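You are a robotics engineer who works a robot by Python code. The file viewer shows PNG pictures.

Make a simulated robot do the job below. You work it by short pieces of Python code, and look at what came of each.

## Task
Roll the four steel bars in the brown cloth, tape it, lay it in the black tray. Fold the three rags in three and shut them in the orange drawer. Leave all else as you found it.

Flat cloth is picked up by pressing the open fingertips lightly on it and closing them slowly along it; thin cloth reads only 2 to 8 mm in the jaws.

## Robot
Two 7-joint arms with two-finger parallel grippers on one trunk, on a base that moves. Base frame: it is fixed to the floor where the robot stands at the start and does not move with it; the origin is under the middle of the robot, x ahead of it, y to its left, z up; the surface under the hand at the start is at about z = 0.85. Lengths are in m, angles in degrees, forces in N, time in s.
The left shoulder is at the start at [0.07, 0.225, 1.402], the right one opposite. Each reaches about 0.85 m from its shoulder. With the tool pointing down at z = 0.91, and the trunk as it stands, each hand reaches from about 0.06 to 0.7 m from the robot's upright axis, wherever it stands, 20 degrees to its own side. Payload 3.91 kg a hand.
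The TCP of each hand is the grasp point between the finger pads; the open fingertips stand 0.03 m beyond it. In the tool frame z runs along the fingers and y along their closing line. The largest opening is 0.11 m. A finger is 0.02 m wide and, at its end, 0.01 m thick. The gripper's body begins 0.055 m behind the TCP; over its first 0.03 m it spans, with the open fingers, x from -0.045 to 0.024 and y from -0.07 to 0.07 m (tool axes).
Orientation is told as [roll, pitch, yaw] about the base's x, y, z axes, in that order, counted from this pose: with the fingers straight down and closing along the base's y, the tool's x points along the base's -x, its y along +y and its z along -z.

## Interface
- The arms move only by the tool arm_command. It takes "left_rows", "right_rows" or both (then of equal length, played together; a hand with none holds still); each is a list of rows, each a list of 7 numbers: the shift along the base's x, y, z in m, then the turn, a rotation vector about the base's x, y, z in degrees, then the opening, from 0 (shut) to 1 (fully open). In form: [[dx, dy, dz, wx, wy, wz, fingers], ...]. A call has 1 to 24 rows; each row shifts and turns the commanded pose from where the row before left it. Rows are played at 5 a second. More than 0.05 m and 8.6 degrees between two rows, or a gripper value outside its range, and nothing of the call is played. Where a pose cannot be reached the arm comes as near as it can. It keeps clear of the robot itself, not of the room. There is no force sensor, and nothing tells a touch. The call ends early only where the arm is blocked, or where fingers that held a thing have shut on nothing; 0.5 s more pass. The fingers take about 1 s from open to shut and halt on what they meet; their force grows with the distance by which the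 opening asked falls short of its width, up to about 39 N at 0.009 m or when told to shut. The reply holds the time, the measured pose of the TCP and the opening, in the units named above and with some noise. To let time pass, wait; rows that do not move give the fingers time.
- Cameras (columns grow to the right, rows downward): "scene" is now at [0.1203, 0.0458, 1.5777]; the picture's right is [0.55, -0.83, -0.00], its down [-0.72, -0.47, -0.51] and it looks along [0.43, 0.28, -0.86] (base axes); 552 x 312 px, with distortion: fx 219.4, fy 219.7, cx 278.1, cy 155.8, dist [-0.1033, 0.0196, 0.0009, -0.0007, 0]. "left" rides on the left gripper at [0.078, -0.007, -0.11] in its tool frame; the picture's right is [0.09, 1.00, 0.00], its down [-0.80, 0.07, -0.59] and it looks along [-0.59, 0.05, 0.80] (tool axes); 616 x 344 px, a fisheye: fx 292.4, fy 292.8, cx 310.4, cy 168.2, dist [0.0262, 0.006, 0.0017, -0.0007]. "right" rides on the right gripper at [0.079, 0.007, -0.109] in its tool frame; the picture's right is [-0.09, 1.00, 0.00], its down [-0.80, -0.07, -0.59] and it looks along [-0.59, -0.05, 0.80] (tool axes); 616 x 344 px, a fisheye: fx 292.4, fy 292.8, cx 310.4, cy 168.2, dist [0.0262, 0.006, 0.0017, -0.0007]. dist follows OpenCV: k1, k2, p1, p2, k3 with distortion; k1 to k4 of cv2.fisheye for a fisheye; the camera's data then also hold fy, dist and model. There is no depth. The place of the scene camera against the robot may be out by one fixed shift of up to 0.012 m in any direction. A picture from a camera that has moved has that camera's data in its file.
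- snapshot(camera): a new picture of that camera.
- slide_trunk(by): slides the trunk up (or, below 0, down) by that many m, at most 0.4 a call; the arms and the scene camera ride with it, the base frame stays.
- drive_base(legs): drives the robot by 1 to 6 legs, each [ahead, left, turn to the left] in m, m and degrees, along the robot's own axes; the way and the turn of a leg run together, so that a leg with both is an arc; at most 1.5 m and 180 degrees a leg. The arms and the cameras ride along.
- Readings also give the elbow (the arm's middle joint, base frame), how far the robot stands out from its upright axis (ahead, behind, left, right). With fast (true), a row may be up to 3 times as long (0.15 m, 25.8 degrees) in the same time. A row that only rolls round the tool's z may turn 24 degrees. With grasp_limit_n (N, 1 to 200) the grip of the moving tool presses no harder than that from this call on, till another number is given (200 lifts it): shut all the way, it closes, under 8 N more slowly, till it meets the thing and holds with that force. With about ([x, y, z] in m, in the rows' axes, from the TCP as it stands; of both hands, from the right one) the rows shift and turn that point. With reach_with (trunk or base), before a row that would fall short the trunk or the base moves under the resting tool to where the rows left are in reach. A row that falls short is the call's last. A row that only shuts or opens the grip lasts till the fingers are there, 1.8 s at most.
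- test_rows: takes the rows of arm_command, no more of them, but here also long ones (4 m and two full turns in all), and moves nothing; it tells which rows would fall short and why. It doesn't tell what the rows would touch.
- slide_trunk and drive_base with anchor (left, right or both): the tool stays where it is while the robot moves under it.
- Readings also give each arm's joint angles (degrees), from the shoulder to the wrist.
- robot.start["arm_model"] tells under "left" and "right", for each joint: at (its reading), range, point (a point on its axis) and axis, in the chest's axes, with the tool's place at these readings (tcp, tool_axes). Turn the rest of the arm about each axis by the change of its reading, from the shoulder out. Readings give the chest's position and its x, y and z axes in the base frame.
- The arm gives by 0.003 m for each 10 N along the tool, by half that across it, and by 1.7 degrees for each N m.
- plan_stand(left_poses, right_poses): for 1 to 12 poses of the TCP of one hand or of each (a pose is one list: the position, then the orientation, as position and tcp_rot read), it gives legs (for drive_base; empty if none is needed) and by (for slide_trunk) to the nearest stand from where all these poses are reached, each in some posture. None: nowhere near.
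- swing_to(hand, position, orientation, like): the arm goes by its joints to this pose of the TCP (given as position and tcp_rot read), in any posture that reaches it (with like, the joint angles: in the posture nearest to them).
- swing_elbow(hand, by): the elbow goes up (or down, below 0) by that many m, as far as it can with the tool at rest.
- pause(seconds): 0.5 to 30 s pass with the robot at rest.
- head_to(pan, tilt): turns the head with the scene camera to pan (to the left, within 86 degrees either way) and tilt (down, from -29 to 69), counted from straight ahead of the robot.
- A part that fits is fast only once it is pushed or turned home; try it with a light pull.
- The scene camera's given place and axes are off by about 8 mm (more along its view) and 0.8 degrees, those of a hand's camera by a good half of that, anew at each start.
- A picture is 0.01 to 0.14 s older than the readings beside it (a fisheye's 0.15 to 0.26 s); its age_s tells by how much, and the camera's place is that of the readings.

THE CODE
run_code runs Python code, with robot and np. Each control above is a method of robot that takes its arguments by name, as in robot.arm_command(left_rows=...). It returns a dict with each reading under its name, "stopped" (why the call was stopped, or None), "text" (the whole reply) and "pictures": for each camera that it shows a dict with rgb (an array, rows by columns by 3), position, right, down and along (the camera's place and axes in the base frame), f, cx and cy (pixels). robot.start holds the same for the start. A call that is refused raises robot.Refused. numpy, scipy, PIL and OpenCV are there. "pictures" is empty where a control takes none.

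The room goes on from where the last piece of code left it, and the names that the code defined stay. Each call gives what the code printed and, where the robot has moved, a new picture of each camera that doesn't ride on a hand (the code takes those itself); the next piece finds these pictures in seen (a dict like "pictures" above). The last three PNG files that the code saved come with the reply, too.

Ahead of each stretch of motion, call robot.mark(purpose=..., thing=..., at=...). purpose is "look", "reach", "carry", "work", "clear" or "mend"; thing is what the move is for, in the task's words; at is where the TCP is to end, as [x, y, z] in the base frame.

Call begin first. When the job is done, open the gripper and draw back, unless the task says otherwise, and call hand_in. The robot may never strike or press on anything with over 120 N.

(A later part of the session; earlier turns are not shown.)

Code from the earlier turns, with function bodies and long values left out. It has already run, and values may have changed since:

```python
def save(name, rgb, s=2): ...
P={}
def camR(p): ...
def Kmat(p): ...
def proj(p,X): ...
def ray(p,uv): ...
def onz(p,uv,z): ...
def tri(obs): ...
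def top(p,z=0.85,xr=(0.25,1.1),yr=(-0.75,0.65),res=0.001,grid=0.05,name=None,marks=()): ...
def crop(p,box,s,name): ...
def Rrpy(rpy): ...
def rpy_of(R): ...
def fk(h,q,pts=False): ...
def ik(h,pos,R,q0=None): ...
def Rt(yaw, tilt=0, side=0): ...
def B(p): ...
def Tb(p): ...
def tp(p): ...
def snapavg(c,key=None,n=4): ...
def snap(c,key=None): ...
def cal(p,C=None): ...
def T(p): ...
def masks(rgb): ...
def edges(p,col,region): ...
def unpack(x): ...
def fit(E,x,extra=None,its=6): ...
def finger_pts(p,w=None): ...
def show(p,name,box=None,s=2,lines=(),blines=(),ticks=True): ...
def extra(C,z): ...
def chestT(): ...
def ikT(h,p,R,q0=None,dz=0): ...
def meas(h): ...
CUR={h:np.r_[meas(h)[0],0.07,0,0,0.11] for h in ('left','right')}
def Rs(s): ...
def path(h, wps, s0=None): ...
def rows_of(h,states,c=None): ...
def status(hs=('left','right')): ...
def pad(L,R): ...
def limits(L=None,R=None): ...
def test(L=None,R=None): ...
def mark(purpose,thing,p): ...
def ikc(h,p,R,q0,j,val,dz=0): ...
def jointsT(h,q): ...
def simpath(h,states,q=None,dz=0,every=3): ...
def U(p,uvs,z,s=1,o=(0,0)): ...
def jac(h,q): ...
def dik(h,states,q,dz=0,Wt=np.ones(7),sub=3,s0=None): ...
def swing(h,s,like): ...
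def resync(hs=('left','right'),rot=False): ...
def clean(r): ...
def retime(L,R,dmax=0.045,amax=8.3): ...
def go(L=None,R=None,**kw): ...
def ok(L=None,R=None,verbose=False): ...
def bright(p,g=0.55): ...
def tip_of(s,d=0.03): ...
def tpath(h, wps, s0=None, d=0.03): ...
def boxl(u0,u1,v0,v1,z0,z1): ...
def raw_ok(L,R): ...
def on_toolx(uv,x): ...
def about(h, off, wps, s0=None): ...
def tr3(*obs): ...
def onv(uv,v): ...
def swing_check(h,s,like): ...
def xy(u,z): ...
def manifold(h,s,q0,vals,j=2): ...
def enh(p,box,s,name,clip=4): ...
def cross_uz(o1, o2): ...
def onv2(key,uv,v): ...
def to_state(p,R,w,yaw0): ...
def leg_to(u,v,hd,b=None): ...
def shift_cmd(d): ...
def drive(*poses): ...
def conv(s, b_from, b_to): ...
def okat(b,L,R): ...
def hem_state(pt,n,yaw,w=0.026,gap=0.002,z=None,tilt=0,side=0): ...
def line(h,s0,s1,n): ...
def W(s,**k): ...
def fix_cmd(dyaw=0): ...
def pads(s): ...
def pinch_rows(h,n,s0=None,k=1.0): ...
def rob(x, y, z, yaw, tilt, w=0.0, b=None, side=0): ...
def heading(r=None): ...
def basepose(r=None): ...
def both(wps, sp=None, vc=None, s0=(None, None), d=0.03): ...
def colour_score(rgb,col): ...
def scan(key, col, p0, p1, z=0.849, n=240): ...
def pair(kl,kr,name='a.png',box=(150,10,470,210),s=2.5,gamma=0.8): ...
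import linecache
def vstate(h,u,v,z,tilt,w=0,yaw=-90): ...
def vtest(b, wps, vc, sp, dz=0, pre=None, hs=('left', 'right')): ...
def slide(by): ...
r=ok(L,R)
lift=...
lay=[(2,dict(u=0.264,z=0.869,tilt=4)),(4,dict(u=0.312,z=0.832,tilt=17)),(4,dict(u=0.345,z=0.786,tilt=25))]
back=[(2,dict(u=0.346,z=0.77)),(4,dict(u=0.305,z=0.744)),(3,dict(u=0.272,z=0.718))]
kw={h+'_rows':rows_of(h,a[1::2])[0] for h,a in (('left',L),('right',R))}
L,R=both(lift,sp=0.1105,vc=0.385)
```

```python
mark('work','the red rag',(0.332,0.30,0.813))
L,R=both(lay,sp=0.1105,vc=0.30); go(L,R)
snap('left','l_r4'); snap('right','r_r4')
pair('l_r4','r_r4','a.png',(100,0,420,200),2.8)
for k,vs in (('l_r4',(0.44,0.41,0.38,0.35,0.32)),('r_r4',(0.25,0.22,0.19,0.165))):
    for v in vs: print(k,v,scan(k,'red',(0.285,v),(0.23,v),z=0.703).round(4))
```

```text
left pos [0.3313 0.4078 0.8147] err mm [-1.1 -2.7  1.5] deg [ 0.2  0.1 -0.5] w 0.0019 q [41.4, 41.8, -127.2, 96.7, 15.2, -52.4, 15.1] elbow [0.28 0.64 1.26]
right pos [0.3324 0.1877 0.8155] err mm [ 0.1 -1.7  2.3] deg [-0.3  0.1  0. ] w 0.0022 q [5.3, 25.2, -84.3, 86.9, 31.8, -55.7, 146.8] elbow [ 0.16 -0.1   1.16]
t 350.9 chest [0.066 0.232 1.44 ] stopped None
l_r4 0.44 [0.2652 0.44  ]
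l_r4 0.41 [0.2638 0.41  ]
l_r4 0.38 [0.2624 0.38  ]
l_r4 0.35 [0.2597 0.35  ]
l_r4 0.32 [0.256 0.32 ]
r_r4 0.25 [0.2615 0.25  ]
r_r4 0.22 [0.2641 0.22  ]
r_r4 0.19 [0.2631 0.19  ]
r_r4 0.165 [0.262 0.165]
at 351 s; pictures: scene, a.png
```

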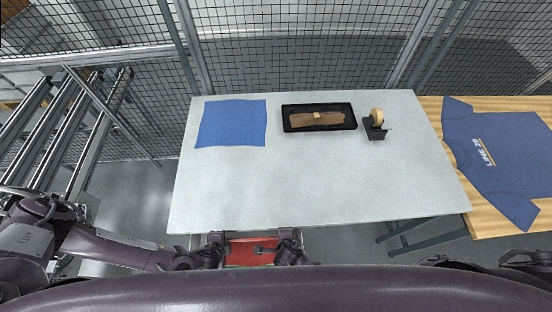

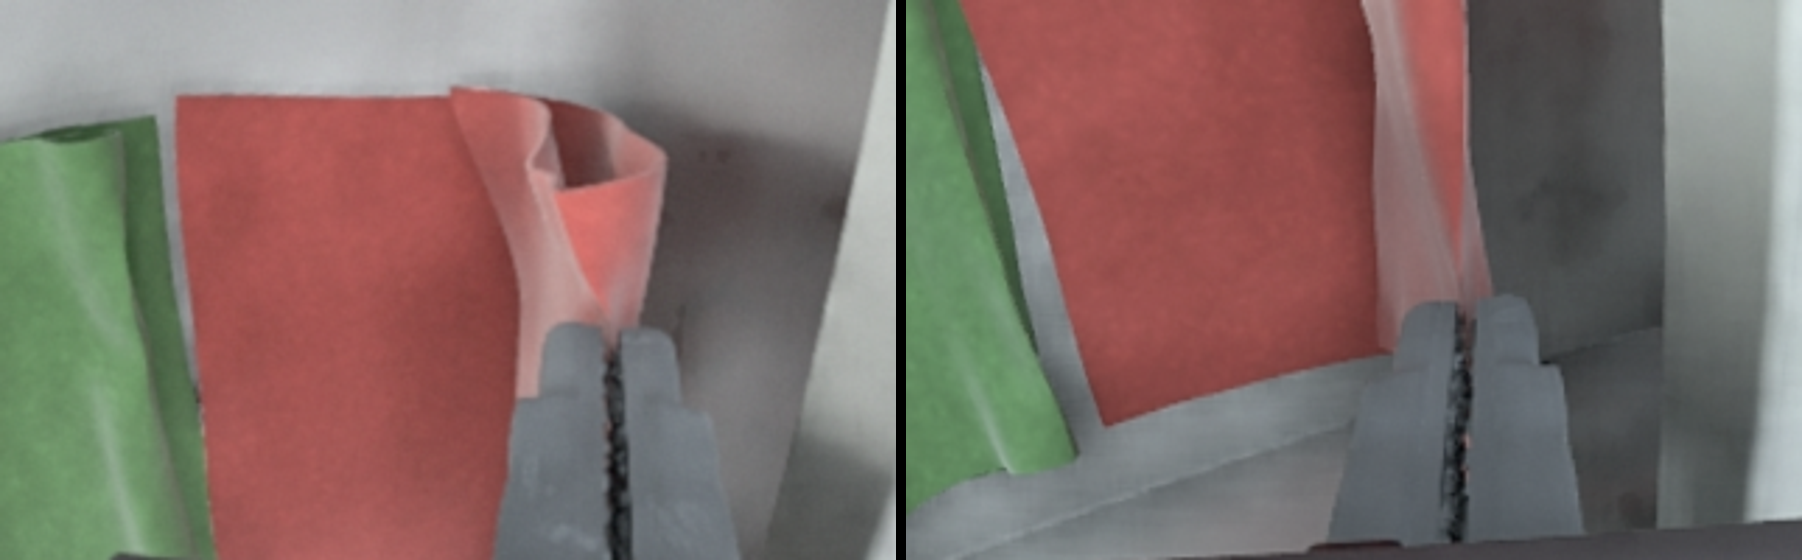

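```python
mark('work','the red rag',(0.259,0.30,0.744))
back=[(2,dict(u=0.347,z=0.768)),(4,dict(u=0.305,z=0.741)),(3,dict(u=0.272,z=0.716))]
L,R=both(back,sp=0.1105,vc=0.30); go(L,R)
snapavg('left','l_r5',2); snapavg('right','r_r5',2)
pair('l_r5','r_r5','a.png',(200,0,500,200),3)
for k,vs in (('l_r5',(0.44,0.425,0.38)),('r_r5',(0.25,0.22,0.20))):
    for v in vs: print(k,v,scan(k,'red',(0.272,v),(0.235,v),z=0.703).round(4),scan(k,'red',(0.33,v),(0.38,v),z=0.707).round(4))
```

```text
left pos [0.258  0.4085 0.7441] err mm [-1.4 -1.9  0.9] deg [ 0.2  0.1 -0.5] w 0.0019 q [24.5, 34.3, -125.0, 80.0, 28.9, -47.4, 8.0] elbow [0.23 0.61 1.2 ]
right pos [0.2591 0.1882 0.7457] err mm [-0.2 -1.2  2.5] deg [-0.3  0.1  0. ] w 0.0022 q [-1.9, 17.9, -87.0, 69.8, 37.3, -43.9, 148.2] elbow [ 0.12 -0.07  1.15]
t 353.5 chest [0.065 0.232 1.439] stopped None
l_r5 0.44 [0.267 0.44 ] [0.3566 0.44  ]
l_r5 0.425 [0.2666 0.425 ] [0.3551 0.425 ]
l_r5 0.38 [nan nan] [0.3547 0.38  ]
r_r5 0.25 [0.2616 0.25  ] [0.3551 0.25  ]
r_r5 0.22 [0.2635 0.22  ] [0.357 0.22 ]
r_r5 0.2 [0.2633 0.2   ] [0.3568 0.2   ]
at 354 s; pictures: scene, a.png
```

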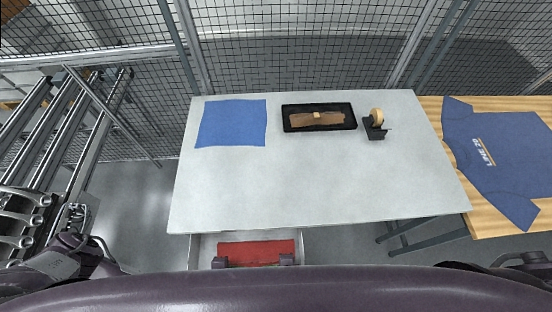

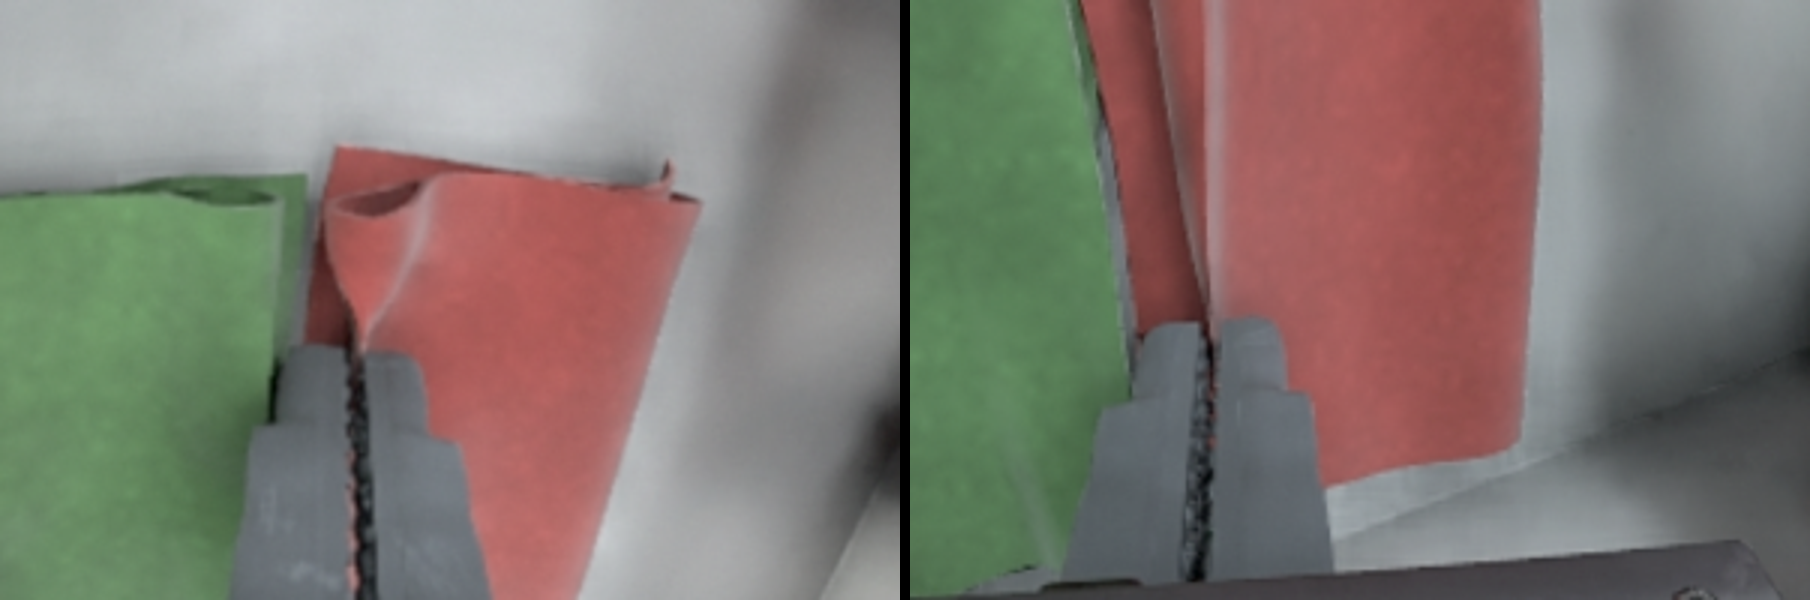

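```python
def t1(h,wps,dz=0):
    S=[]
    for (u,v,z,t,sd) in wps:
        s=tip_of(np.array([u,v,z,-90,t,sd,0.026]),-0.03); s[2]-=dz; S.append(s)
    t=robot.test_rows(**{h+'_rows':rows_of(h,np.array(S))[0]})['text']
    if 'every row' in t: return 'ok'
    import re
    m=re.search(r'row (\d+): (.*?)(\(1 is at the shoulder\))?; short by ([\d.]+)',t); return 'r%s %s %s'%(m.group(1),m.group(2)[:28],m.group(4)) if m else t[:80]
for dz in (0,-0.05,-0.1):
    for sd in (0,12,20,-12):
        print(dz,sd,'R',t1('right',[(0.26,0.19,0.78,15,0),(0.3,0.2,0.89,5,0),(0.45,0.23,0.91,2,sd/2),(0.712,0.275,0.89,2,sd),(0.712,0.275,0.848,2,sd)],dz),
              '| L',t1('left',[(0.26,0.41,0.78,15,0),(0.3,0.42,0.89,5,0),(0.45,0.45,0.91,2,sd/2),(0.718,0.495,0.89,2,sd),(0.718,0.495,0.848,2,sd)],dz))
print(Rs(np.array([0,0,0,-90,0,12,0]))[:,2])
```

```text
0 0 R r4 the arm would meet the robot 0.178 | L r5 the arm is stretched 0.043
0 12 R r4 the arm would meet the robot 0.187 | L r4 the arm is stretched 0.006
0 20 R r4 the arm would meet the robot 0.222 | L r4 the arm is stretched 0.009
0 -12 R r4 the arm would meet the robot 0.143 | L r4 joint 3 at its end  0.015
-0.05 0 R r4 the arm would meet the robot 0.178 | L ok
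-0.05 12 R r4 the arm would meet the robot 0.207 | L ok
-0.05 20 R r4 the arm would meet the robot 0.236 | L r5 the arm is stretched 0.006
-0.05 -12 R r4 the arm would meet the robot 0.167 | L r5 joint 3 at its end  0.022
-0.1 0 R r4 the arm would meet the robot 0.163 | L ok
-0.1 12 R r4 the arm would meet the robot 0.186 | L ok
-0.1 20 R r4 the arm would meet the robot 0.188 | L ok
-0.1 -12 R r4 the arm would meet the robot 0.135 | L ok
[ 0.          0.20791169 -0.9781476 ]
at 354 s; pictures: scene
```

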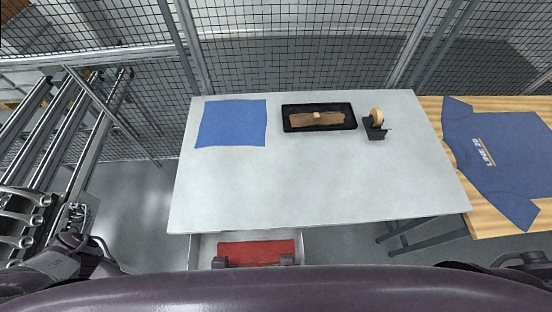

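```python
for dz in (-0.05,-0.1,-0.14):
    for tm,sd in ((25,0),(25,-12),(15,12)):
        print(dz,tm,sd,'R',t1('right',[(0.26,0.19,0.78,20,0),(0.32,0.19,0.89,20,0),(0.5,0.19,0.91,tm,sd/2),(0.70,0.22,0.89,tm,sd),(0.712,0.275,0.89,tm,sd),(0.712,0.275,0.87,2,sd),(0.712,0.275,0.848,2,sd)],dz))
b=basepose()
for hd in (8,14,20):
    for dz in (0,-0.05,-0.1):
        r=vtest((b[0],b[1],hd),[(0.3,0.9,10),(0.45,0.92,8),(0.712,0.89,2),(0.712,0.848,2)],0.385,0.11,dz); print(hd,dz,r if r is True else r[:260].replace('\n',' | '))
s=tip_of(np.array([0.712,0.275,0.848+0.1,-90,2,0,0.026]),-0.03)
manifold('right',s,[45,-15,-30,45,0,-80,140],[0,-15,-30,-45,-60,-75,-90,-105])
print(robot.plan_stand(right_poses=[list(B(tip_of(np.array([0.712,0.275,0.848,-90,0,0,0]),-0.03)[:3]))+[0,0,-101]],left_poses=[list(B(tip_of(np.array([0.718,0.495,0.848,-90,0,0,0]),-0.03)[:3]))+[0,0,-101]])['text'])
```

```text
-0.05 25 0 R r6 the arm would meet the robot 0.02
-0.05 25 -12 R r5 the arm would meet the robot 0.019
-0.05 15 12 R r4 the arm would meet the robot 0.09
-0.1 25 0 R r4 the arm would meet the robot 0.06
-0.1 25 -12 R r5 the arm would meet the robot 0.055
-0.1 15 12 R r4 the arm would meet the robot 0.135
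-0.14 25 0 R r4 the arm would meet the robot 0.057
-0.14 25 -12 R r5 the arm would meet the robot 0.046
-0.14 15 12 R r4 the arm would meet the robot 0.108
8 0 left hand would fall short: row 3, 4 (row 3: joint 3 at its end (1 is at the shoulder); short by 0.043 m and 1.0 degrees; the last pose is in reach with the trunk moved by -0.1 m; with reach_with the robot looks for a place from which the rows are in reach) | ri
8 -0.05 left hand would fall short: row 4 (row 4: joint 4 at its end (1 is at the shoulder); short by 0.043 m and 0.0 degrees; the last pose is in reach with the trunk moved by -0.05 m; with reach_with the robot looks for a place from which the rows are in reach) | righ
8 -0.1 left hand would fall short: row 3, 4 (row 3: joint 3 at its end (1 is at the shoulder); short by 0.009 m and 0.0 degrees; another posture of the arm reaches the last pose; with reach_with the robot looks for a place from which the rows are in reach)
14 0 left hand would fall short: row 3, 4 (row 3: joint 4 at its end (1 is at the shoulder); short by 0.047 m and 1.0 degrees; the last pose is in reach with the trunk moved by -0.2 m; with reach_with the robot looks for a place from which the rows are in reach) | ri
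14 -0.05 left hand would fall short: row 3, 4 (row 3: the arm is stretched; short by 0.024 m and 1.0 degrees; the last pose is in reach with the trunk moved by -0.15 m; with reach_with the robot looks for a place from which the rows are in reach)
14 -0.1 left hand would fall short: row 3, 4 (row 3: the arm is stretched; short by 0.006 m and 0.0 degrees; the last pose is in reach with the trunk moved by -0.1 m; with reach_with the robot looks for a place from which the rows are in reach)
20 0 left hand would fall short: row 3, 4 (row 3: the arm is stretched; short by 0.069 m and 2.0 degrees; the last pose is in reach with the trunk moved by -0.25 m; with reach_with the robot looks for a place from which the rows are in reach)
20 -0.05 left hand would fall short: row 3, 4 (row 3: the arm is stretched; short by 0.046 m and 1.0 degrees; the last pose is in reach with the trunk moved by -0.2 m; with reach_with the robot looks for a place from which the rows are in reach)
20 -0.1 left hand would fall short: row 3, 4 (row 3: the arm is stretched; short by 0.028 m and 1.0 degrees; the last pose is in reach with the trunk moved by -0.15 m; with reach_with the robot looks for a place from which the rows are in reach)
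0 [ 59. -21. -16.  10.  -6. -65. 121.] 23.2 elbow [0.38 0.12 1.31]
-15 [ 59. -21. -16.  10.  -6. -64. 122.] 23.1 elbow [0.38 0.12 1.31]
-30 [ 59. -21. -17.   9.  -7. -64. 122.] 23.2 elbow [0.38 0.12 1.31]
-45 [ 59. -21. -17.   9.  -7. -64. 123.] 23.2 elbow [0.38 0.12 1.31]
-60 [ 59. -21. -17.   9.  -8. -64. 124.] 23.2 elbow [0.38 0.12 1.31]
-75 [ 59. -21. -18.   9.  -8. -64. 125.] 23.3 elbow [0.38 0.12 1.31]
-90 [ 59. -21. -18.   9.  -9. -64. 125.] 23.5 elbow [0.38 0.12 1.31]
-105 [ 60. -21. -19.   8. -10. -64. 126.] 23.6 elbow [0.38 0.12 1.32]
legs: [[0.3, -0.225, 0.0], [0.0, 0.0, 30.0]]
by: -0.2
at 354 s; pictures: scene
```

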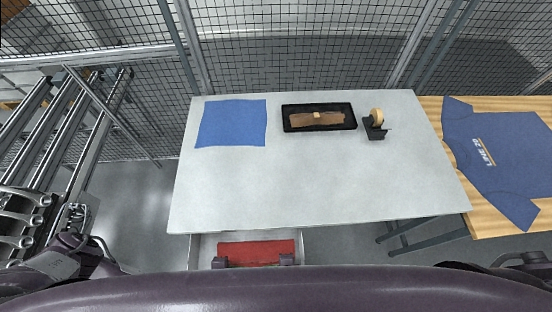

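```python
for dz in (0,-0.03,-0.05):
    for tm in (20,25,30,35):
        print(dz,tm,'R',t1('right',[(0.26,0.19,0.78,20,0),(0.32,0.2,0.89,tm,0),(0.5,0.235,0.91,tm,0),(0.72,0.275,0.88,tm,0),(0.72,0.275,0.851,tm,0),(0.58,0.25,0.851,tm,0),(0.42,0.22,0.851,tm,0)],dz),
          '| L',t1('left',[(0.26,0.41,0.78,20,0),(0.32,0.42,0.89,tm,0),(0.5,0.455,0.91,tm,0),(0.726,0.495,0.88,tm,0),(0.726,0.495,0.851,tm,0),(0.58,0.47,0.851,tm,0),(0.42,0.44,0.851,tm,0)],dz))
for dz in (0,-0.03): print(dz,'L centre',t1('left',[(0.26,0.41,0.78,15,0),(0.3,0.41,0.89,5,0),(0.45,0.40,0.91,2,0),(0.722,0.39,0.89,2,0),(0.722,0.39,0.848,2,0)],dz))
ks=sorted([k for k in linecache.cache if k.startswith('code')],key=lambda k:int(''.join(c for c in k if c.isdigit()) or 0))
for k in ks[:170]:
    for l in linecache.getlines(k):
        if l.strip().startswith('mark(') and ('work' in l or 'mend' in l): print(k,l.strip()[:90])
```

```text
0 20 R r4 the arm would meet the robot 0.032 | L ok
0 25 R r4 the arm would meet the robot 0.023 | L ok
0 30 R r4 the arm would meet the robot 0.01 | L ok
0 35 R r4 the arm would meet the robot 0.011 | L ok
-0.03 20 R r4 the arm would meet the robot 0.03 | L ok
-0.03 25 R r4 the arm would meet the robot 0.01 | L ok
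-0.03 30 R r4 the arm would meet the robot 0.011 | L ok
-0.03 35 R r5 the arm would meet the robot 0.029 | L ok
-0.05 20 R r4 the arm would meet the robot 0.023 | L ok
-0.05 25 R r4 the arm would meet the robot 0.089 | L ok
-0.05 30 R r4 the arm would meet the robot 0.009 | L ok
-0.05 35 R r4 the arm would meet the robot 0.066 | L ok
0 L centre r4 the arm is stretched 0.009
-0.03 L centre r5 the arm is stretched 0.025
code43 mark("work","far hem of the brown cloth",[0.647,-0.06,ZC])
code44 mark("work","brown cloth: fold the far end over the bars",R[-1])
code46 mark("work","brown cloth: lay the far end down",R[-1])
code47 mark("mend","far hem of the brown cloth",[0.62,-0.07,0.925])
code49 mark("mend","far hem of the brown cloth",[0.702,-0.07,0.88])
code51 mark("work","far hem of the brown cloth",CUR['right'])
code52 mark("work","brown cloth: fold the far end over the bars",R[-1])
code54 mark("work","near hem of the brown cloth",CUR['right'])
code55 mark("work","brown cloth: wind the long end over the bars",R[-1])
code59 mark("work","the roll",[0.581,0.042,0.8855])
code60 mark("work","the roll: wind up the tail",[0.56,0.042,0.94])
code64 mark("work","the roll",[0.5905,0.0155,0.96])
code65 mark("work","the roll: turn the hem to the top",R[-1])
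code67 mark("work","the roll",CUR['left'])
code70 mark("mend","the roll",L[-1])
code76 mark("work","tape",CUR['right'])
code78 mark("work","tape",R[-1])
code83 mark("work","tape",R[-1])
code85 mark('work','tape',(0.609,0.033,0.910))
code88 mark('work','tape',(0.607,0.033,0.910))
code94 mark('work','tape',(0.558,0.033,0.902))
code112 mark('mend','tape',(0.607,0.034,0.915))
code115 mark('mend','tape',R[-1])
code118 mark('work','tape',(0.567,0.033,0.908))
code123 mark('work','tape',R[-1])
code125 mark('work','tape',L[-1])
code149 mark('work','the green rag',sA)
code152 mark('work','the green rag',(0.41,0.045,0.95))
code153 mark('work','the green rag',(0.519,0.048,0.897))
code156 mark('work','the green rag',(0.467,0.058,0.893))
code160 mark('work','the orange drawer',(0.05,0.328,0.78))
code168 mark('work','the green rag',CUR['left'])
at 354 s; pictures: scene
```

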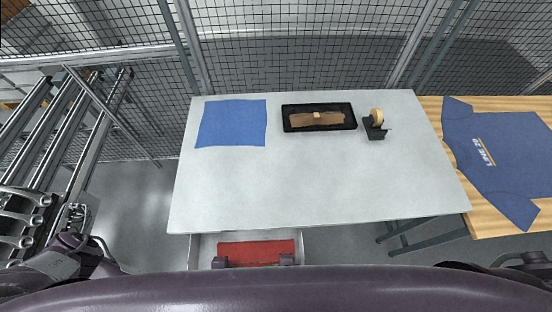

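```python
import re
def rtest(h,a):
    a2=retime(a,None)[0] if h=='left' else retime(None,a)[1]
    n=len(a2); k=int(np.ceil(n/24)); t=robot.test_rows(**{h+'_rows':rows_of(h,a2[::-1][::k][::-1])[0]})['text']
    if 'every row' in t: return 'ok'
    m=re.search(r'row (\d+): (.*?)(\(1 is at the shoulder\))?; short by ([\d.]+)',t); return 'r%s/%d %s %s'%(m.group(1),len(a2[::k]),m.group(2)[:28],m.group(4)) if m else t[:80]
for tm in (26,32,40):
    for yw in (-90,-70,-105):
        res=[]
        for v in (0.263,0.275):
            a=tpath('right',[(2,dict(u=0.26,z=0.78,tilt=20)),(3,dict(u=0.32,v=0.2,z=0.89,tilt=tm)),(5,dict(u=0.55,v=0.225,z=0.905,yaw=yw)),(4,dict(u=0.722,v=v,z=0.875)),(2,dict(z=0.853)),(7,dict(u=0.43,v=v-0.06))])
            res.append(rtest('right',a))
        print(tm,yw,res)
```

```text
26 -90 ['r8/13 the arm would meet the robot 0.03', 'r8/13 the arm would meet the robot 0.022']
26 -70 ['r8/13 the arm would meet the robot 0.021', 'r8/13 the arm would meet the robot 0.03']
26 -105 ['r8/13 the arm would meet the robot 0.02', 'r8/13 the arm would meet the robot 0.033']
32 -90 ['r8/13 the arm would meet the robot 0.016', 'r8/13 the arm is stretched 0.011']
32 -70 ['r8/13 the arm would meet the robot 0.009', 'r8/13 the arm would meet the robot 0.018']
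32 -105 ['r8/13 the arm would meet the robot 0.02', 'r8/13 the arm would meet the robot 0.031']
40 -90 ['r8/13 the arm would meet the robot 0.008', 'r8/13 the arm would meet the robot 0.011']
40 -70 ['r9/13 the arm would meet the robot 0.015', 'r8/13 the arm would meet the robot 0.01']
40 -105 ['r8/13 the arm would meet the robot 0.011', 'r8/13 the arm would meet the robot 0.021']
at 354 s; pictures: scene
```

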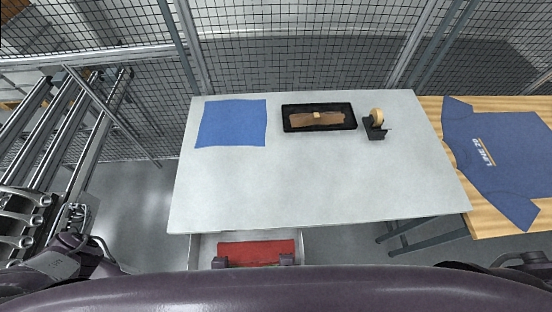

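```python
rel=[(2,dict(w=0.018,du=-0.010,z=0.72,tilt=22)),(2,dict(w=0.024,du=-0.007,z=0.733,tilt=18)),(2,dict(u=0.265,z=0.795,tilt=12,w=0.032))]
L0,R0=both(rel,sp=0.1105,vc=0.30); print('release',ok(L0,R0))
for yw in (0,-180):
    for tm in (6,10,15):
        a=tpath('left',[(3,dict(u=0.31,z=0.895,tilt=8,w=0.04)),(5,dict(u=0.52,v=0.40,z=0.915,yaw=-90+0.55*(yw+90),w=0.08,tilt=tm)),(5,dict(u=0.73,v=0.392,z=0.88,yaw=yw,w=0.11)),(2,dict(z=0.85))],s0=L0[-1])
        a2=tpath('left',[(8,dict(u=0.47,v=0.33))],s0=a[-1])
        a3=tpath('left',[(2,dict(z=0.885)),(9,dict(u=0.535,v=0.44,z=0.9,yaw=-90,tilt=0,w=0.032)),(3,dict(z=0.848))],s0=a2[-1])
        print(yw,tm,rtest('left',np.r_[L0,a]),rtest('left',np.r_[L0,a,a2,a3]))
for u,v in ((0.56,0.19),(0.535,0.22),(0.51,0.24),(0.535,0.19)):
    a=tpath('right',[(3,dict(u=0.31,v=0.17,z=0.895,tilt=5)),(4,dict(u=0.45,v=0.12,z=0.91,tilt=2)),(5,dict(u=u,v=v,z=0.90,tilt=0)),(3,dict(z=0.847))],s0=R0[-1])
    print(u,v,rtest('right',np.r_[R0,a]))
```

```text
Traceback (most recent call last):
  File "code12", line 27, in rows_of
    R2=Rs(s); dp=B(s[:3]-p); w=B(Rot.from_matrix(R2@R.T).as_rotvec(degrees=True))
  File "code12", line 9, in Rs
    def Rs(s): return Rt(s[3],s[4],s[5])
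                      ~~^^^^^^^^^^^^^^^^
  File "code5", line 28, in Rt
    return Rot.from_euler('x',side,degrees=True).as_matrix()@Rot.from_euler('y',-tilt,degrees=True).as_matrix()@Rrpy([0,0,yaw])
                                                                                                                ~~~~^^^^^^^^^^^
  File "code5", line 5, in Rrpy
    def Rrpy(rpy): return Rot.from_euler('xyz',rpy,degrees=True).as_matrix()@R0
                          ~~~~~~~~~~~~~~~~~~~~~~~~~~~~~~~~~~~~~~~~~~~~~~~~~~^~~
ValueError: matmul: Input operand 1 has a mismatch in its core dimension 0, with gufunc signature (n?,k),(k,m?)->(n?,m?) (size 6 is different from 3)
at 354 s; pictures: none, as the robot has not moved
```

```python
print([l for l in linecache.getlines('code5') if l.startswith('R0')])
R0=np.diag([-1.,1.,-1.]); status()
Lr,Rr=both(rel,sp=0.1105,vc=0.30); print('release',ok(Lr,Rr))
for yw in (0,-180):
    for tm in (6,10,15):
        a=tpath('left',[(3,dict(u=0.31,z=0.895,tilt=8,w=0.04)),(5,dict(u=0.52,v=0.40,z=0.915,yaw=-90+0.55*(yw+90),w=0.08,tilt=tm)),(5,dict(u=0.73,v=0.392,z=0.88,yaw=yw,w=0.11)),(2,dict(z=0.85))],s0=Lr[-1])
        a2=tpath('left',[(8,dict(u=0.47,v=0.33))],s0=a[-1])
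        a3=tpath('left',[(2,dict(z=0.885)),(9,dict(u=0.535,v=0.44,z=0.9,yaw=-90,tilt=0,w=0.032)),(3,dict(z=0.848))],s0=a2[-1])
        print(yw,tm,rtest('left',np.r_[Lr,a]),rtest('left',np.r_[Lr,a,a2,a3]))
for u,v in ((0.56,0.19),(0.535,0.22),(0.51,0.24),(0.535,0.19)):
    a=tpath('right',[(3,dict(u=0.31,v=0.17,z=0.895,tilt=5)),(4,dict(u=0.45,v=0.12,z=0.91,tilt=2)),(5,dict(u=u,v=v,z=0.90,tilt=0)),(3,dict(z=0.847))],s0=Rr[-1])
    print(u,v,rtest('right',np.r_[Rr,a]))
```

```text
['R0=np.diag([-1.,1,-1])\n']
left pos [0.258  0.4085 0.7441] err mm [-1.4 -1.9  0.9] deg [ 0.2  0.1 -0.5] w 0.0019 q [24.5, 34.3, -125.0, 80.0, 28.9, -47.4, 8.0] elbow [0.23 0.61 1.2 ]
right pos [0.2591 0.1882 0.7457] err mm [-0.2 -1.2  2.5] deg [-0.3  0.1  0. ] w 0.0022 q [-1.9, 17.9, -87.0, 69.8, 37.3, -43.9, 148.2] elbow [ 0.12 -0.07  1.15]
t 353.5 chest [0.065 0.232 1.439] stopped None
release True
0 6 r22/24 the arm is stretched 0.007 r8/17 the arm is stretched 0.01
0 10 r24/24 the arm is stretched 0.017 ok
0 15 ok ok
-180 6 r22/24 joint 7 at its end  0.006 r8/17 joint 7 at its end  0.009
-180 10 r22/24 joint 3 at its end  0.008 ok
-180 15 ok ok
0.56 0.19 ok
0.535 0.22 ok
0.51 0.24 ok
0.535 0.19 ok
at 354 s; pictures: scene
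```

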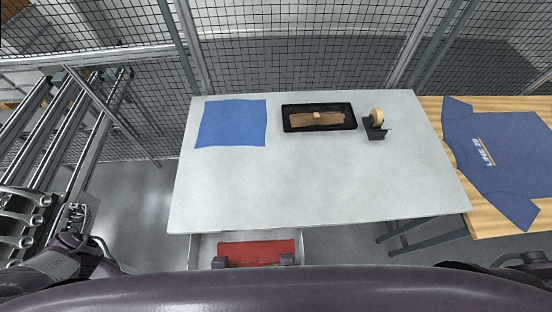

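```python
mark('clear','the red rag',(0.259,0.30,0.824))
go(Lr,Rr,quiet=True)
snapavg('left','l_r6',2); snapavg('right','r_r6',2)
pair('l_r6','r_r6','a.png',(160,0,520,230),2.5)
La=tpath('left',[(3,dict(u=0.31,z=0.895,tilt=10,w=0.04)),(5,dict(u=0.52,v=0.40,z=0.92,yaw=-45,w=0.08,tilt=15)),(6,dict(u=0.736,v=0.392,z=0.88,yaw=0,w=0.11))])
Ra=tpath('right',[(3,dict(u=0.31,v=0.175,z=0.895,tilt=5)),(6,dict(u=0.48,v=0.11,z=0.91,tilt=2))])
Lb=tpath('left',[(2,dict(z=0.8505)),(1,dict())],s0=La[-1]); Lc=tpath('left',[(2,dict(u=0.705,v=0.385)),(6,dict(u=0.51,v=0.322)),(2,dict(u=0.485,v=0.315))],s0=Lb[-1])
print(ok(La,Ra),ok(np.r_[La,Lb],Ra),ok(np.r_[La,Lb,Lc],Ra))
```

```text
True True True
at 356 s; pictures: scene, a.png
```

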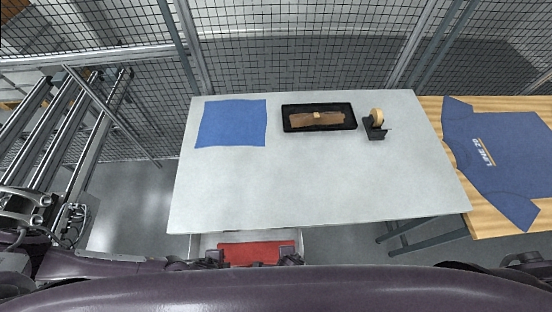

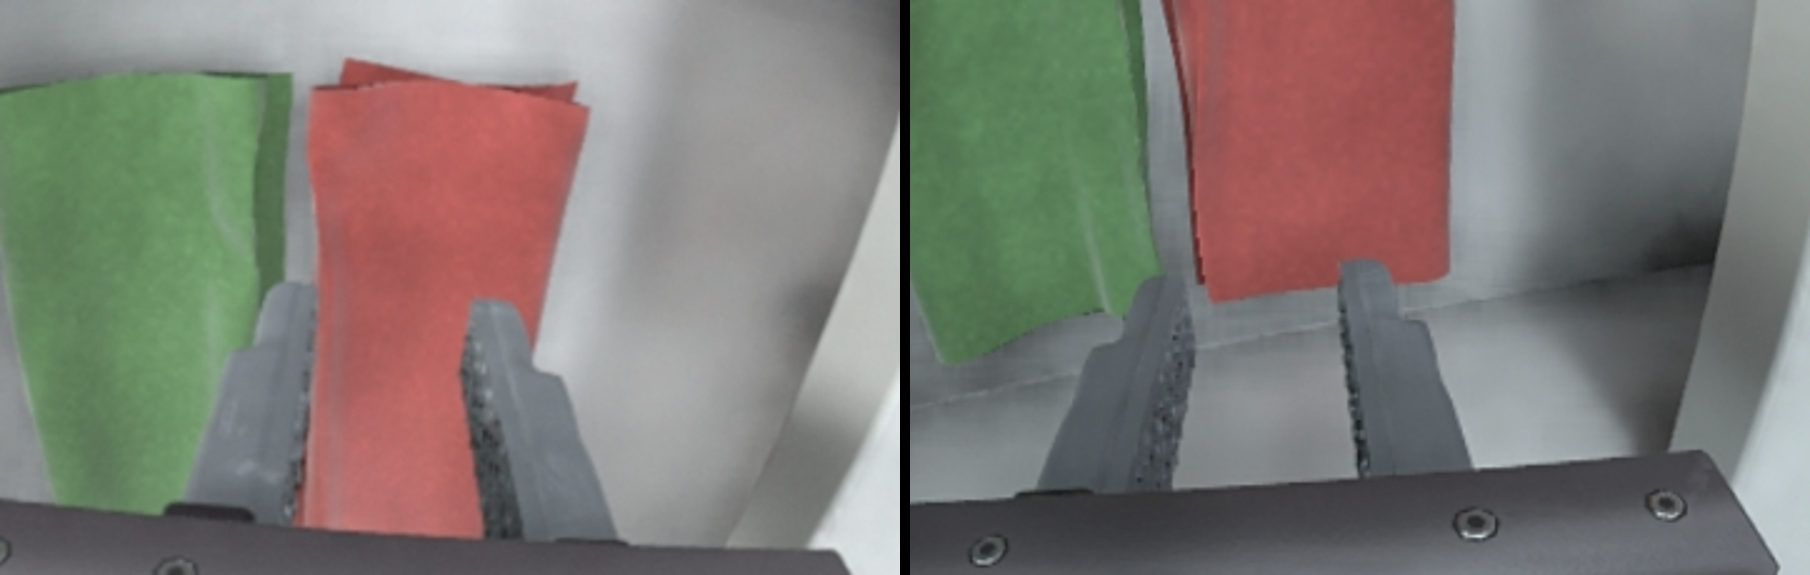

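```python
mark('reach','the blue rag',(0.728,0.392,0.88))
go(La,Ra)
snap('left','l_b1')
show(bright(P['l_b1'],0.8),'a.png',None,2,lines=pads(Lb[-1]))
for v in (0.34,0.36,0.42,0.44): print(v,scan('l_b1','blue',(0.735,v),(0.69,v),z=0.85).round(4))
```

```text
left pos [0.7294 0.3882 0.9085] err mm [ 1.2 -3.8 -0.5] deg [-0.1  0.2 -0.6] w 0.1099 q [57.6, 1.0, -50.9, 9.7, -39.2, -32.3, 65.1] elbow [0.39 0.44 1.29]
right pos [0.4786 0.1081 0.9424] err mm [-0.3 -1.9  2.4] deg [-0.1  0.1  0.2] w 0.0322 q [-5.0, 2.2, -17.3, 97.9, -2.0, -90.4, 108.6] elbow [ 0.12 -0.    1.14]
t 359.8 chest [0.068 0.231 1.439] stopped None
0.34 [0.7118 0.34  ]
0.36 [0.712 0.36 ]
0.42 [0.7137 0.42  ]
0.44 [0.7152 0.44  ]
at 360 s; pictures: scene, a.png
```

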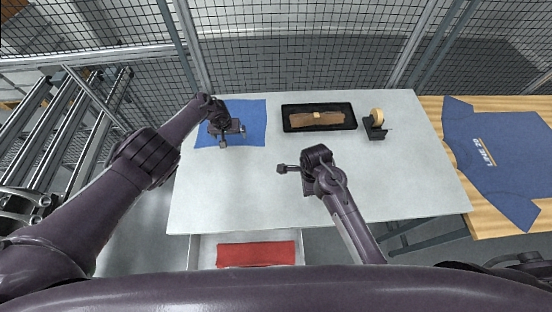

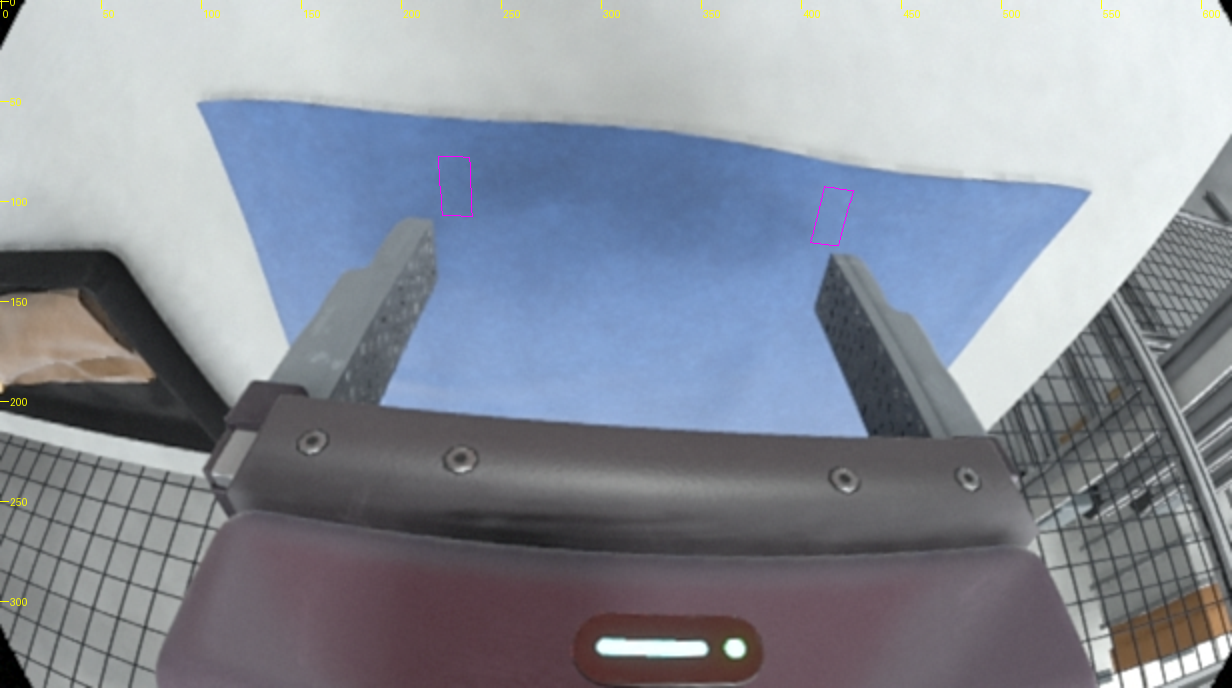

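```python
mark('work','the blue rag',(0.476,0.315,0.88))
Lb=tpath('left',[(2,dict(z=0.8545,tilt=18.5,u=0.737)),(1,dict(z=0.8515)),(1,dict()),(2,dict(u=0.707,v=0.385))])
print(ok(Lb,None)); go(Lb,None)
snap('left','l_b2')
show(bright(P['l_b2'],0.8),'a.png',None,2)
for v in (0.27,0.35,0.42,0.5): print(v,scan('l_b2','blue',(0.725,v),(0.655,v),z=0.85).round(4))
```

```text
True
left pos [0.6981 0.3824 0.8828] err mm [ 0.6 -2.6  2.9] deg [-0.1 -0.2 -0.5] w 0.1099 q [44.5, 11.2, -51.6, 35.7, -34.9, -38.5, 70.3] elbow [0.35 0.5  1.24]
t 361.6 chest [0.067 0.231 1.439] stopped None
0.27 [0.6737 0.27  ]
0.35 [0.6817 0.35  ]
0.42 [0.684 0.42 ]
0.5 [0.6802 0.5   ]
at 362 s; pictures: scene, a.png
```

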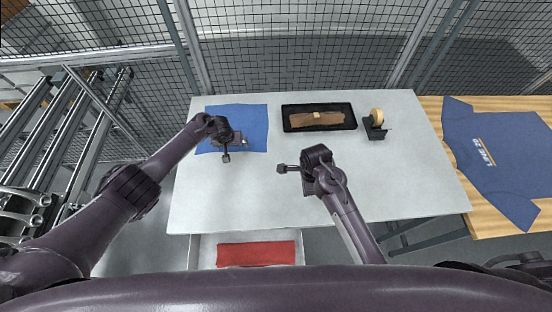

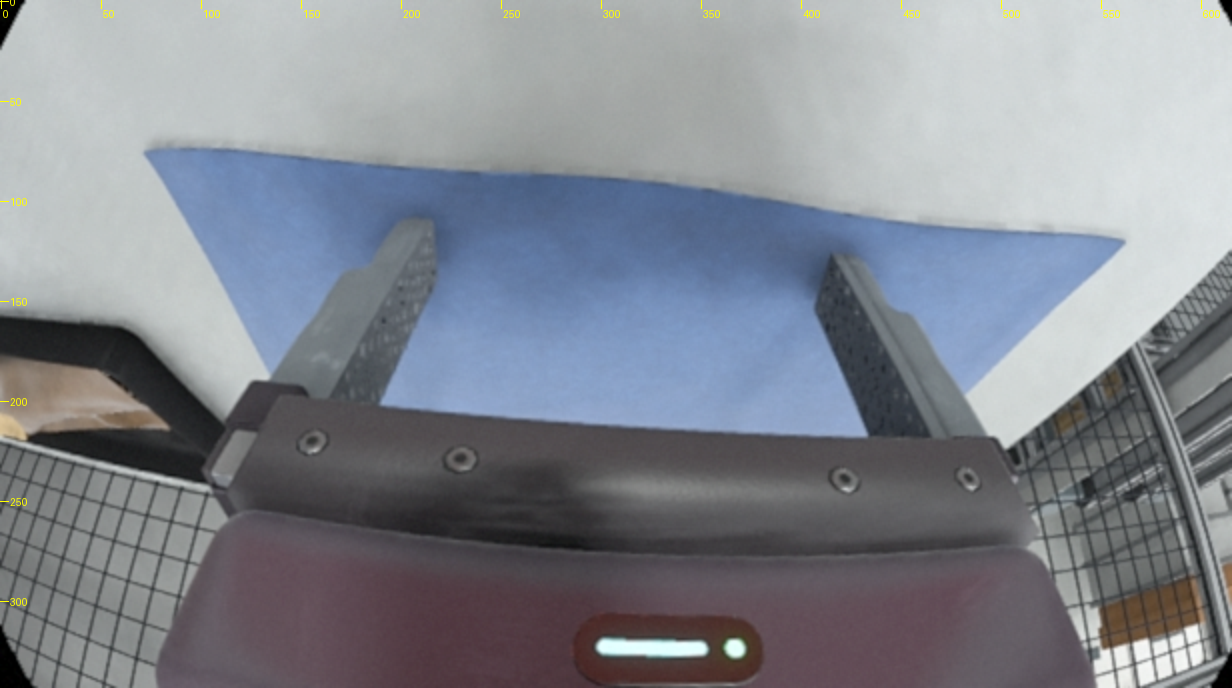

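```python
Lc=tpath('left',[(4,dict(u=0.58,v=0.358)),(4,dict(u=0.485,v=0.317))])
Ld=tpath('left',[(2,dict(z=0.885,w=0.10)),(10,dict(u=0.543,v=0.43,z=0.905,yaw=-90,tilt=0,w=0.032))],s0=Lc[-1])
Rd=tpath('right',[(6,dict()),(6,dict(u=0.538,v=0.21,z=0.905,tilt=0))])
r=ok(np.r_[Lc,Ld],np.r_[np.tile(CUR['right'],(len(Lc),1)),Rd]); print(r)
if r is True:
    go(Lc,None)
    mark('reach','the blue rag',(0.54,0.32,0.878))
    go(Ld,Rd)
    snapavg('left','l_b3',2); snapavg('right','r_b3',2)
    pair('l_b3','r_b3','a.png',(0,0,616,344),1.5)
    for k,vs in (('l_b3',(0.455,0.43,0.405,0.38)),('r_b3',(0.265,0.235,0.21,0.185))):
        for v in vs: print(k,v,scan(k,'blue',(0.49,v),(0.43,v),z=0.85).round(4)[0],scan(k,'blue',(0.69,v),(0.75,v),z=0.85).round(4)[0])
    print(scan('l_b3','blue',(0.54,0.44),(0.54,0.5),z=0.85),scan('r_b3','blue',(0.54,0.2),(0.54,0.14),z=0.85))
```

```text
True
left pos [0.4754 0.3141 0.8828] err mm [-0.1 -2.8  2.9] deg [-0.1 -0.2 -0.4] w 0.1099 q [18.8, 30.1, -61.9, 90.7, -28.7, -60.5, 90.7] elbow [0.23 0.59 1.19]
t 363.5 chest [0.066 0.231 1.44 ] stopped None
left pos [0.541  0.4272 0.9358] err mm [-2.  -2.7  0.8] deg [-0.2  0.  -0.5] w 0.0318 q [40.6, 33.3, -57.2, 74.0, -77.1, -37.7, 24.1] elbow [0.31 0.61 1.25]
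right pos [0.5377 0.2091 0.9371] err mm [-0.3 -0.8  2.1] deg [-0.4 -0.1  0. ] w 0.0322 q [12.4, -6.1, -27.3, 75.7, 3.0, -89.3, 114.3] elbow [0.21 0.05 1.15]
t 367.3 chest [0.068 0.232 1.439] stopped None
l_b3 0.455 0.4521 0.7229
l_b3 0.43 0.4559 0.7236
l_b3 0.405 0.4594 0.7236
l_b3 0.38 0.4606 0.7244
r_b3 0.265 0.4586 0.7256
r_b3 0.235 0.4564 0.7214
r_b3 0.21 0.4523 0.7204
r_b3 0.185 0.4493 0.7204
[0.54       0.46309623] [0.54      0.1651046]
at 367 s; pictures: scene, a.png
```

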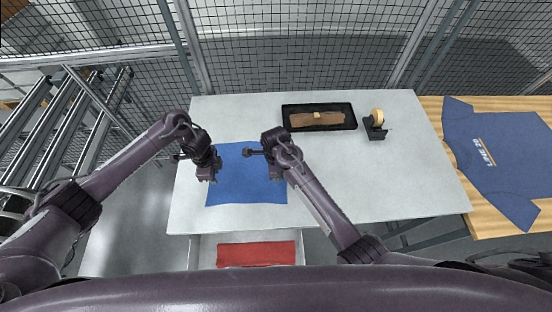

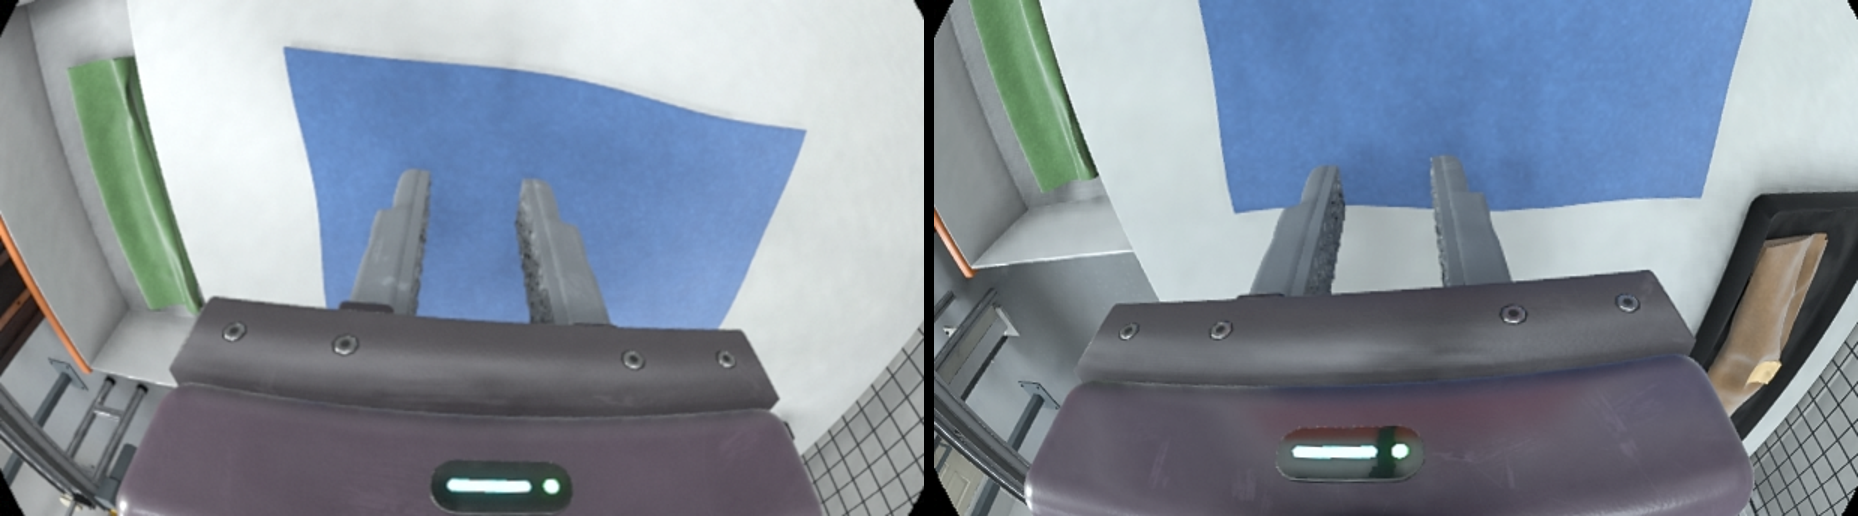

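```python
pin=[(3,dict(z=0.856,L=dict(u=0.5435),R=dict(u=0.5405))),(2,dict(L=dict(z=0.8478),R=dict(z=0.847))),(4,dict(w=0.013)),(1,dict(w=0.0)),(2,dict())]
Lp,Rp=both(pin,sp=0.1105,vc=0.3155)
liftb=[(3,dict(z=0.90,u=0.545,tilt=4)),(3,dict(z=0.99,u=0.52,tilt=12,v=0.31)),(3,dict(z=1.05,u=0.44,tilt=16,v=0.305)),(3,dict(u=0.33,z=1.04,v=0.302)),(3,dict(u=0.278,z=0.96,tilt=5,v=0.302)),(3,dict(u=0.256,z=0.902,tilt=0))]
layb=[(2,dict(u=0.268,z=0.876,tilt=5)),(4,dict(u=0.314,z=0.839,tilt=18)),(4,dict(u=0.346,z=0.793,tilt=25))]
backb=[(2,dict(u=0.347,z=0.775)),(4,dict(u=0.307,z=0.748)),(3,dict(u=0.275,z=0.724))]
L1,R1=both(liftb+layb+backb,sp=0.111,vc=0.3155,s0=(Lp[-1],Rp[-1]))
r=ok(np.r_[Lp,L1],np.r_[Rp,R1]); print(r,ok(np.r_[Lp[-1:],L1],np.r_[Rp[-1:],R1]))
if r is True:
    go(Lp,Rp,grasp_limit_n=20)
    snap('left','l_b4'); snap('right','r_b4')
    pair('l_b4','r_b4','a.png',(100,0,520,230),2.2)
    for k,vs in (('l_b4',(0.45,0.425,0.40)),('r_b4',(0.23,0.205,0.18))):
        for v in vs: print(k,v,scan(k,'blue',(0.50,v),(0.445,v),z=0.85).round(4)[0],scan(k,'blue',(0.67,v),(0.74,v),z=0.85).round(4)[0])
```

```text
right hand would fall short: row 9 (row 9: the arm would meet the robot's body; short by 0.012 m and 0.0 degrees; another posture of the arm reaches the last pose; with r True
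at 367 s; pictures: scene
```

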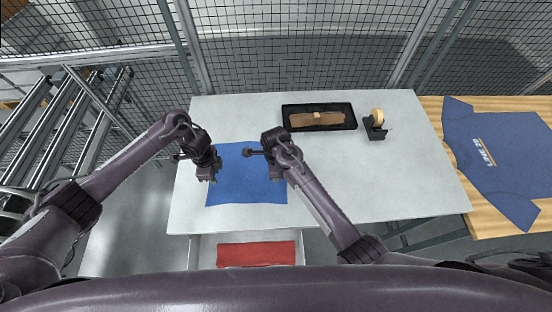

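```python
def fulltest(L,R):
    out=[]
    for k,off in ((2,0),(2,1)):
        kw={h+'_rows':rows_of(h,a[off::k][:24])[0] for h,a in (('left',L),('right',R))}
        t=robot.test_rows(**kw)['text']; out.append(True if 'every row' in t else t[:110])
    return out
for (t4,t5,u5,v4) in ((16,5,0.278,0.302),(11,1,0.285,0.302),(11,-2,0.28,0.295),(8,-3,0.285,0.30),(13,2,0.29,0.29)):
    lb=[(3,dict(z=0.90,u=0.545,tilt=4)),(3,dict(z=0.99,u=0.52,tilt=11,v=0.305)),(3,dict(z=1.04,u=0.44,tilt=14,v=v4)),(3,dict(u=0.335,z=1.03,tilt=t4)),(3,dict(u=u5,z=0.96,tilt=t5)),(3,dict(u=0.256,z=0.902,tilt=-2,v=0.302))]
    L1,R1=both(lb+layb+backb,sp=0.111,vc=0.3155,s0=(Lp[-1],Rp[-1]))
    La_=np.r_[Lp[[2,4]],L1]; Ra_=np.r_[Rp[[2,4]],R1]
    print(t4,t5,u5,v4,fulltest(La_,Ra_),ok(La_[:23],Ra_[:23]))
```

```text
16 5 0.278 0.302 [True, True] True
11 1 0.285 0.302 [True, True] True
11 -2 0.28 0.295 [True, True] True
8 -3 0.285 0.3 [True, True] True
13 2 0.29 0.29 [True, True] True
at 367 s; pictures: scene
```

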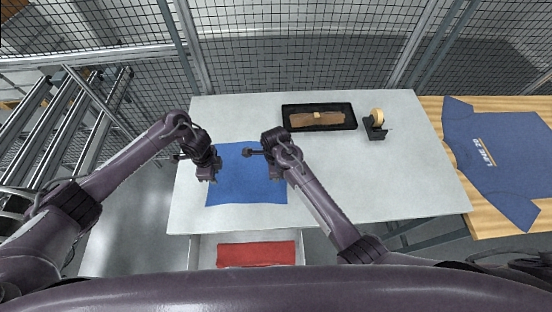

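```python
liftb=[(3,dict(z=0.90,u=0.545,tilt=4)),(3,dict(z=0.99,u=0.52,tilt=11,v=0.305)),(3,dict(z=1.04,u=0.44,tilt=14,v=0.30)),(3,dict(u=0.335,z=1.03,tilt=11)),(3,dict(u=0.283,z=0.96,tilt=1)),(3,dict(u=0.256,z=0.902,tilt=-2,v=0.302))]
go(Lp,Rp,grasp_limit_n=20)
snap('left','l_b4'); snap('right','r_b4')
pair('l_b4','r_b4','a.png',(100,0,520,230),2.2)
for k,vs in (('l_b4',(0.45,0.425,0.40)),('r_b4',(0.23,0.205,0.18))):
    for v in vs: print(k,v,scan(k,'blue',(0.50,v),(0.445,v),z=0.85).round(4)[0],scan(k,'blue',(0.67,v),(0.74,v),z=0.85).round(4)[0])
L1,R1=both(liftb,sp=0.111,vc=0.3155); print(ok(L1,R1))
```

```text
left pos [0.5425 0.4231 0.8812] err mm [-1.  -2.8  3.4] deg [-0.3 -0.3 -0.4] w 0.0022 q [38.9, 29.5, -60.7, 64.3, -66.0, -36.8, 14.8] elbow [0.31 0.59 1.24]
right pos [0.5409 0.2041 0.8814] err mm [ 0.4 -0.9  4.4] deg [-0.1 -0.1 -0.1] w 0.0022 q [14.4, -6.6, -25.6, 64.0, -1.9, -79.6, 117.6] elbow [0.22 0.05 1.16]
t 372.1 chest [0.067 0.232 1.439] stopped None
l_b4 0.45 0.4669 0.7081
l_b4 0.425 0.4708 0.7087
l_b4 0.4 0.4735 0.709
r_b4 0.23 0.4715 0.7098
r_b4 0.205 0.4685 0.7098
r_b4 0.18 0.4664 0.7101
True
at 372 s; pictures: scene, a.png
```

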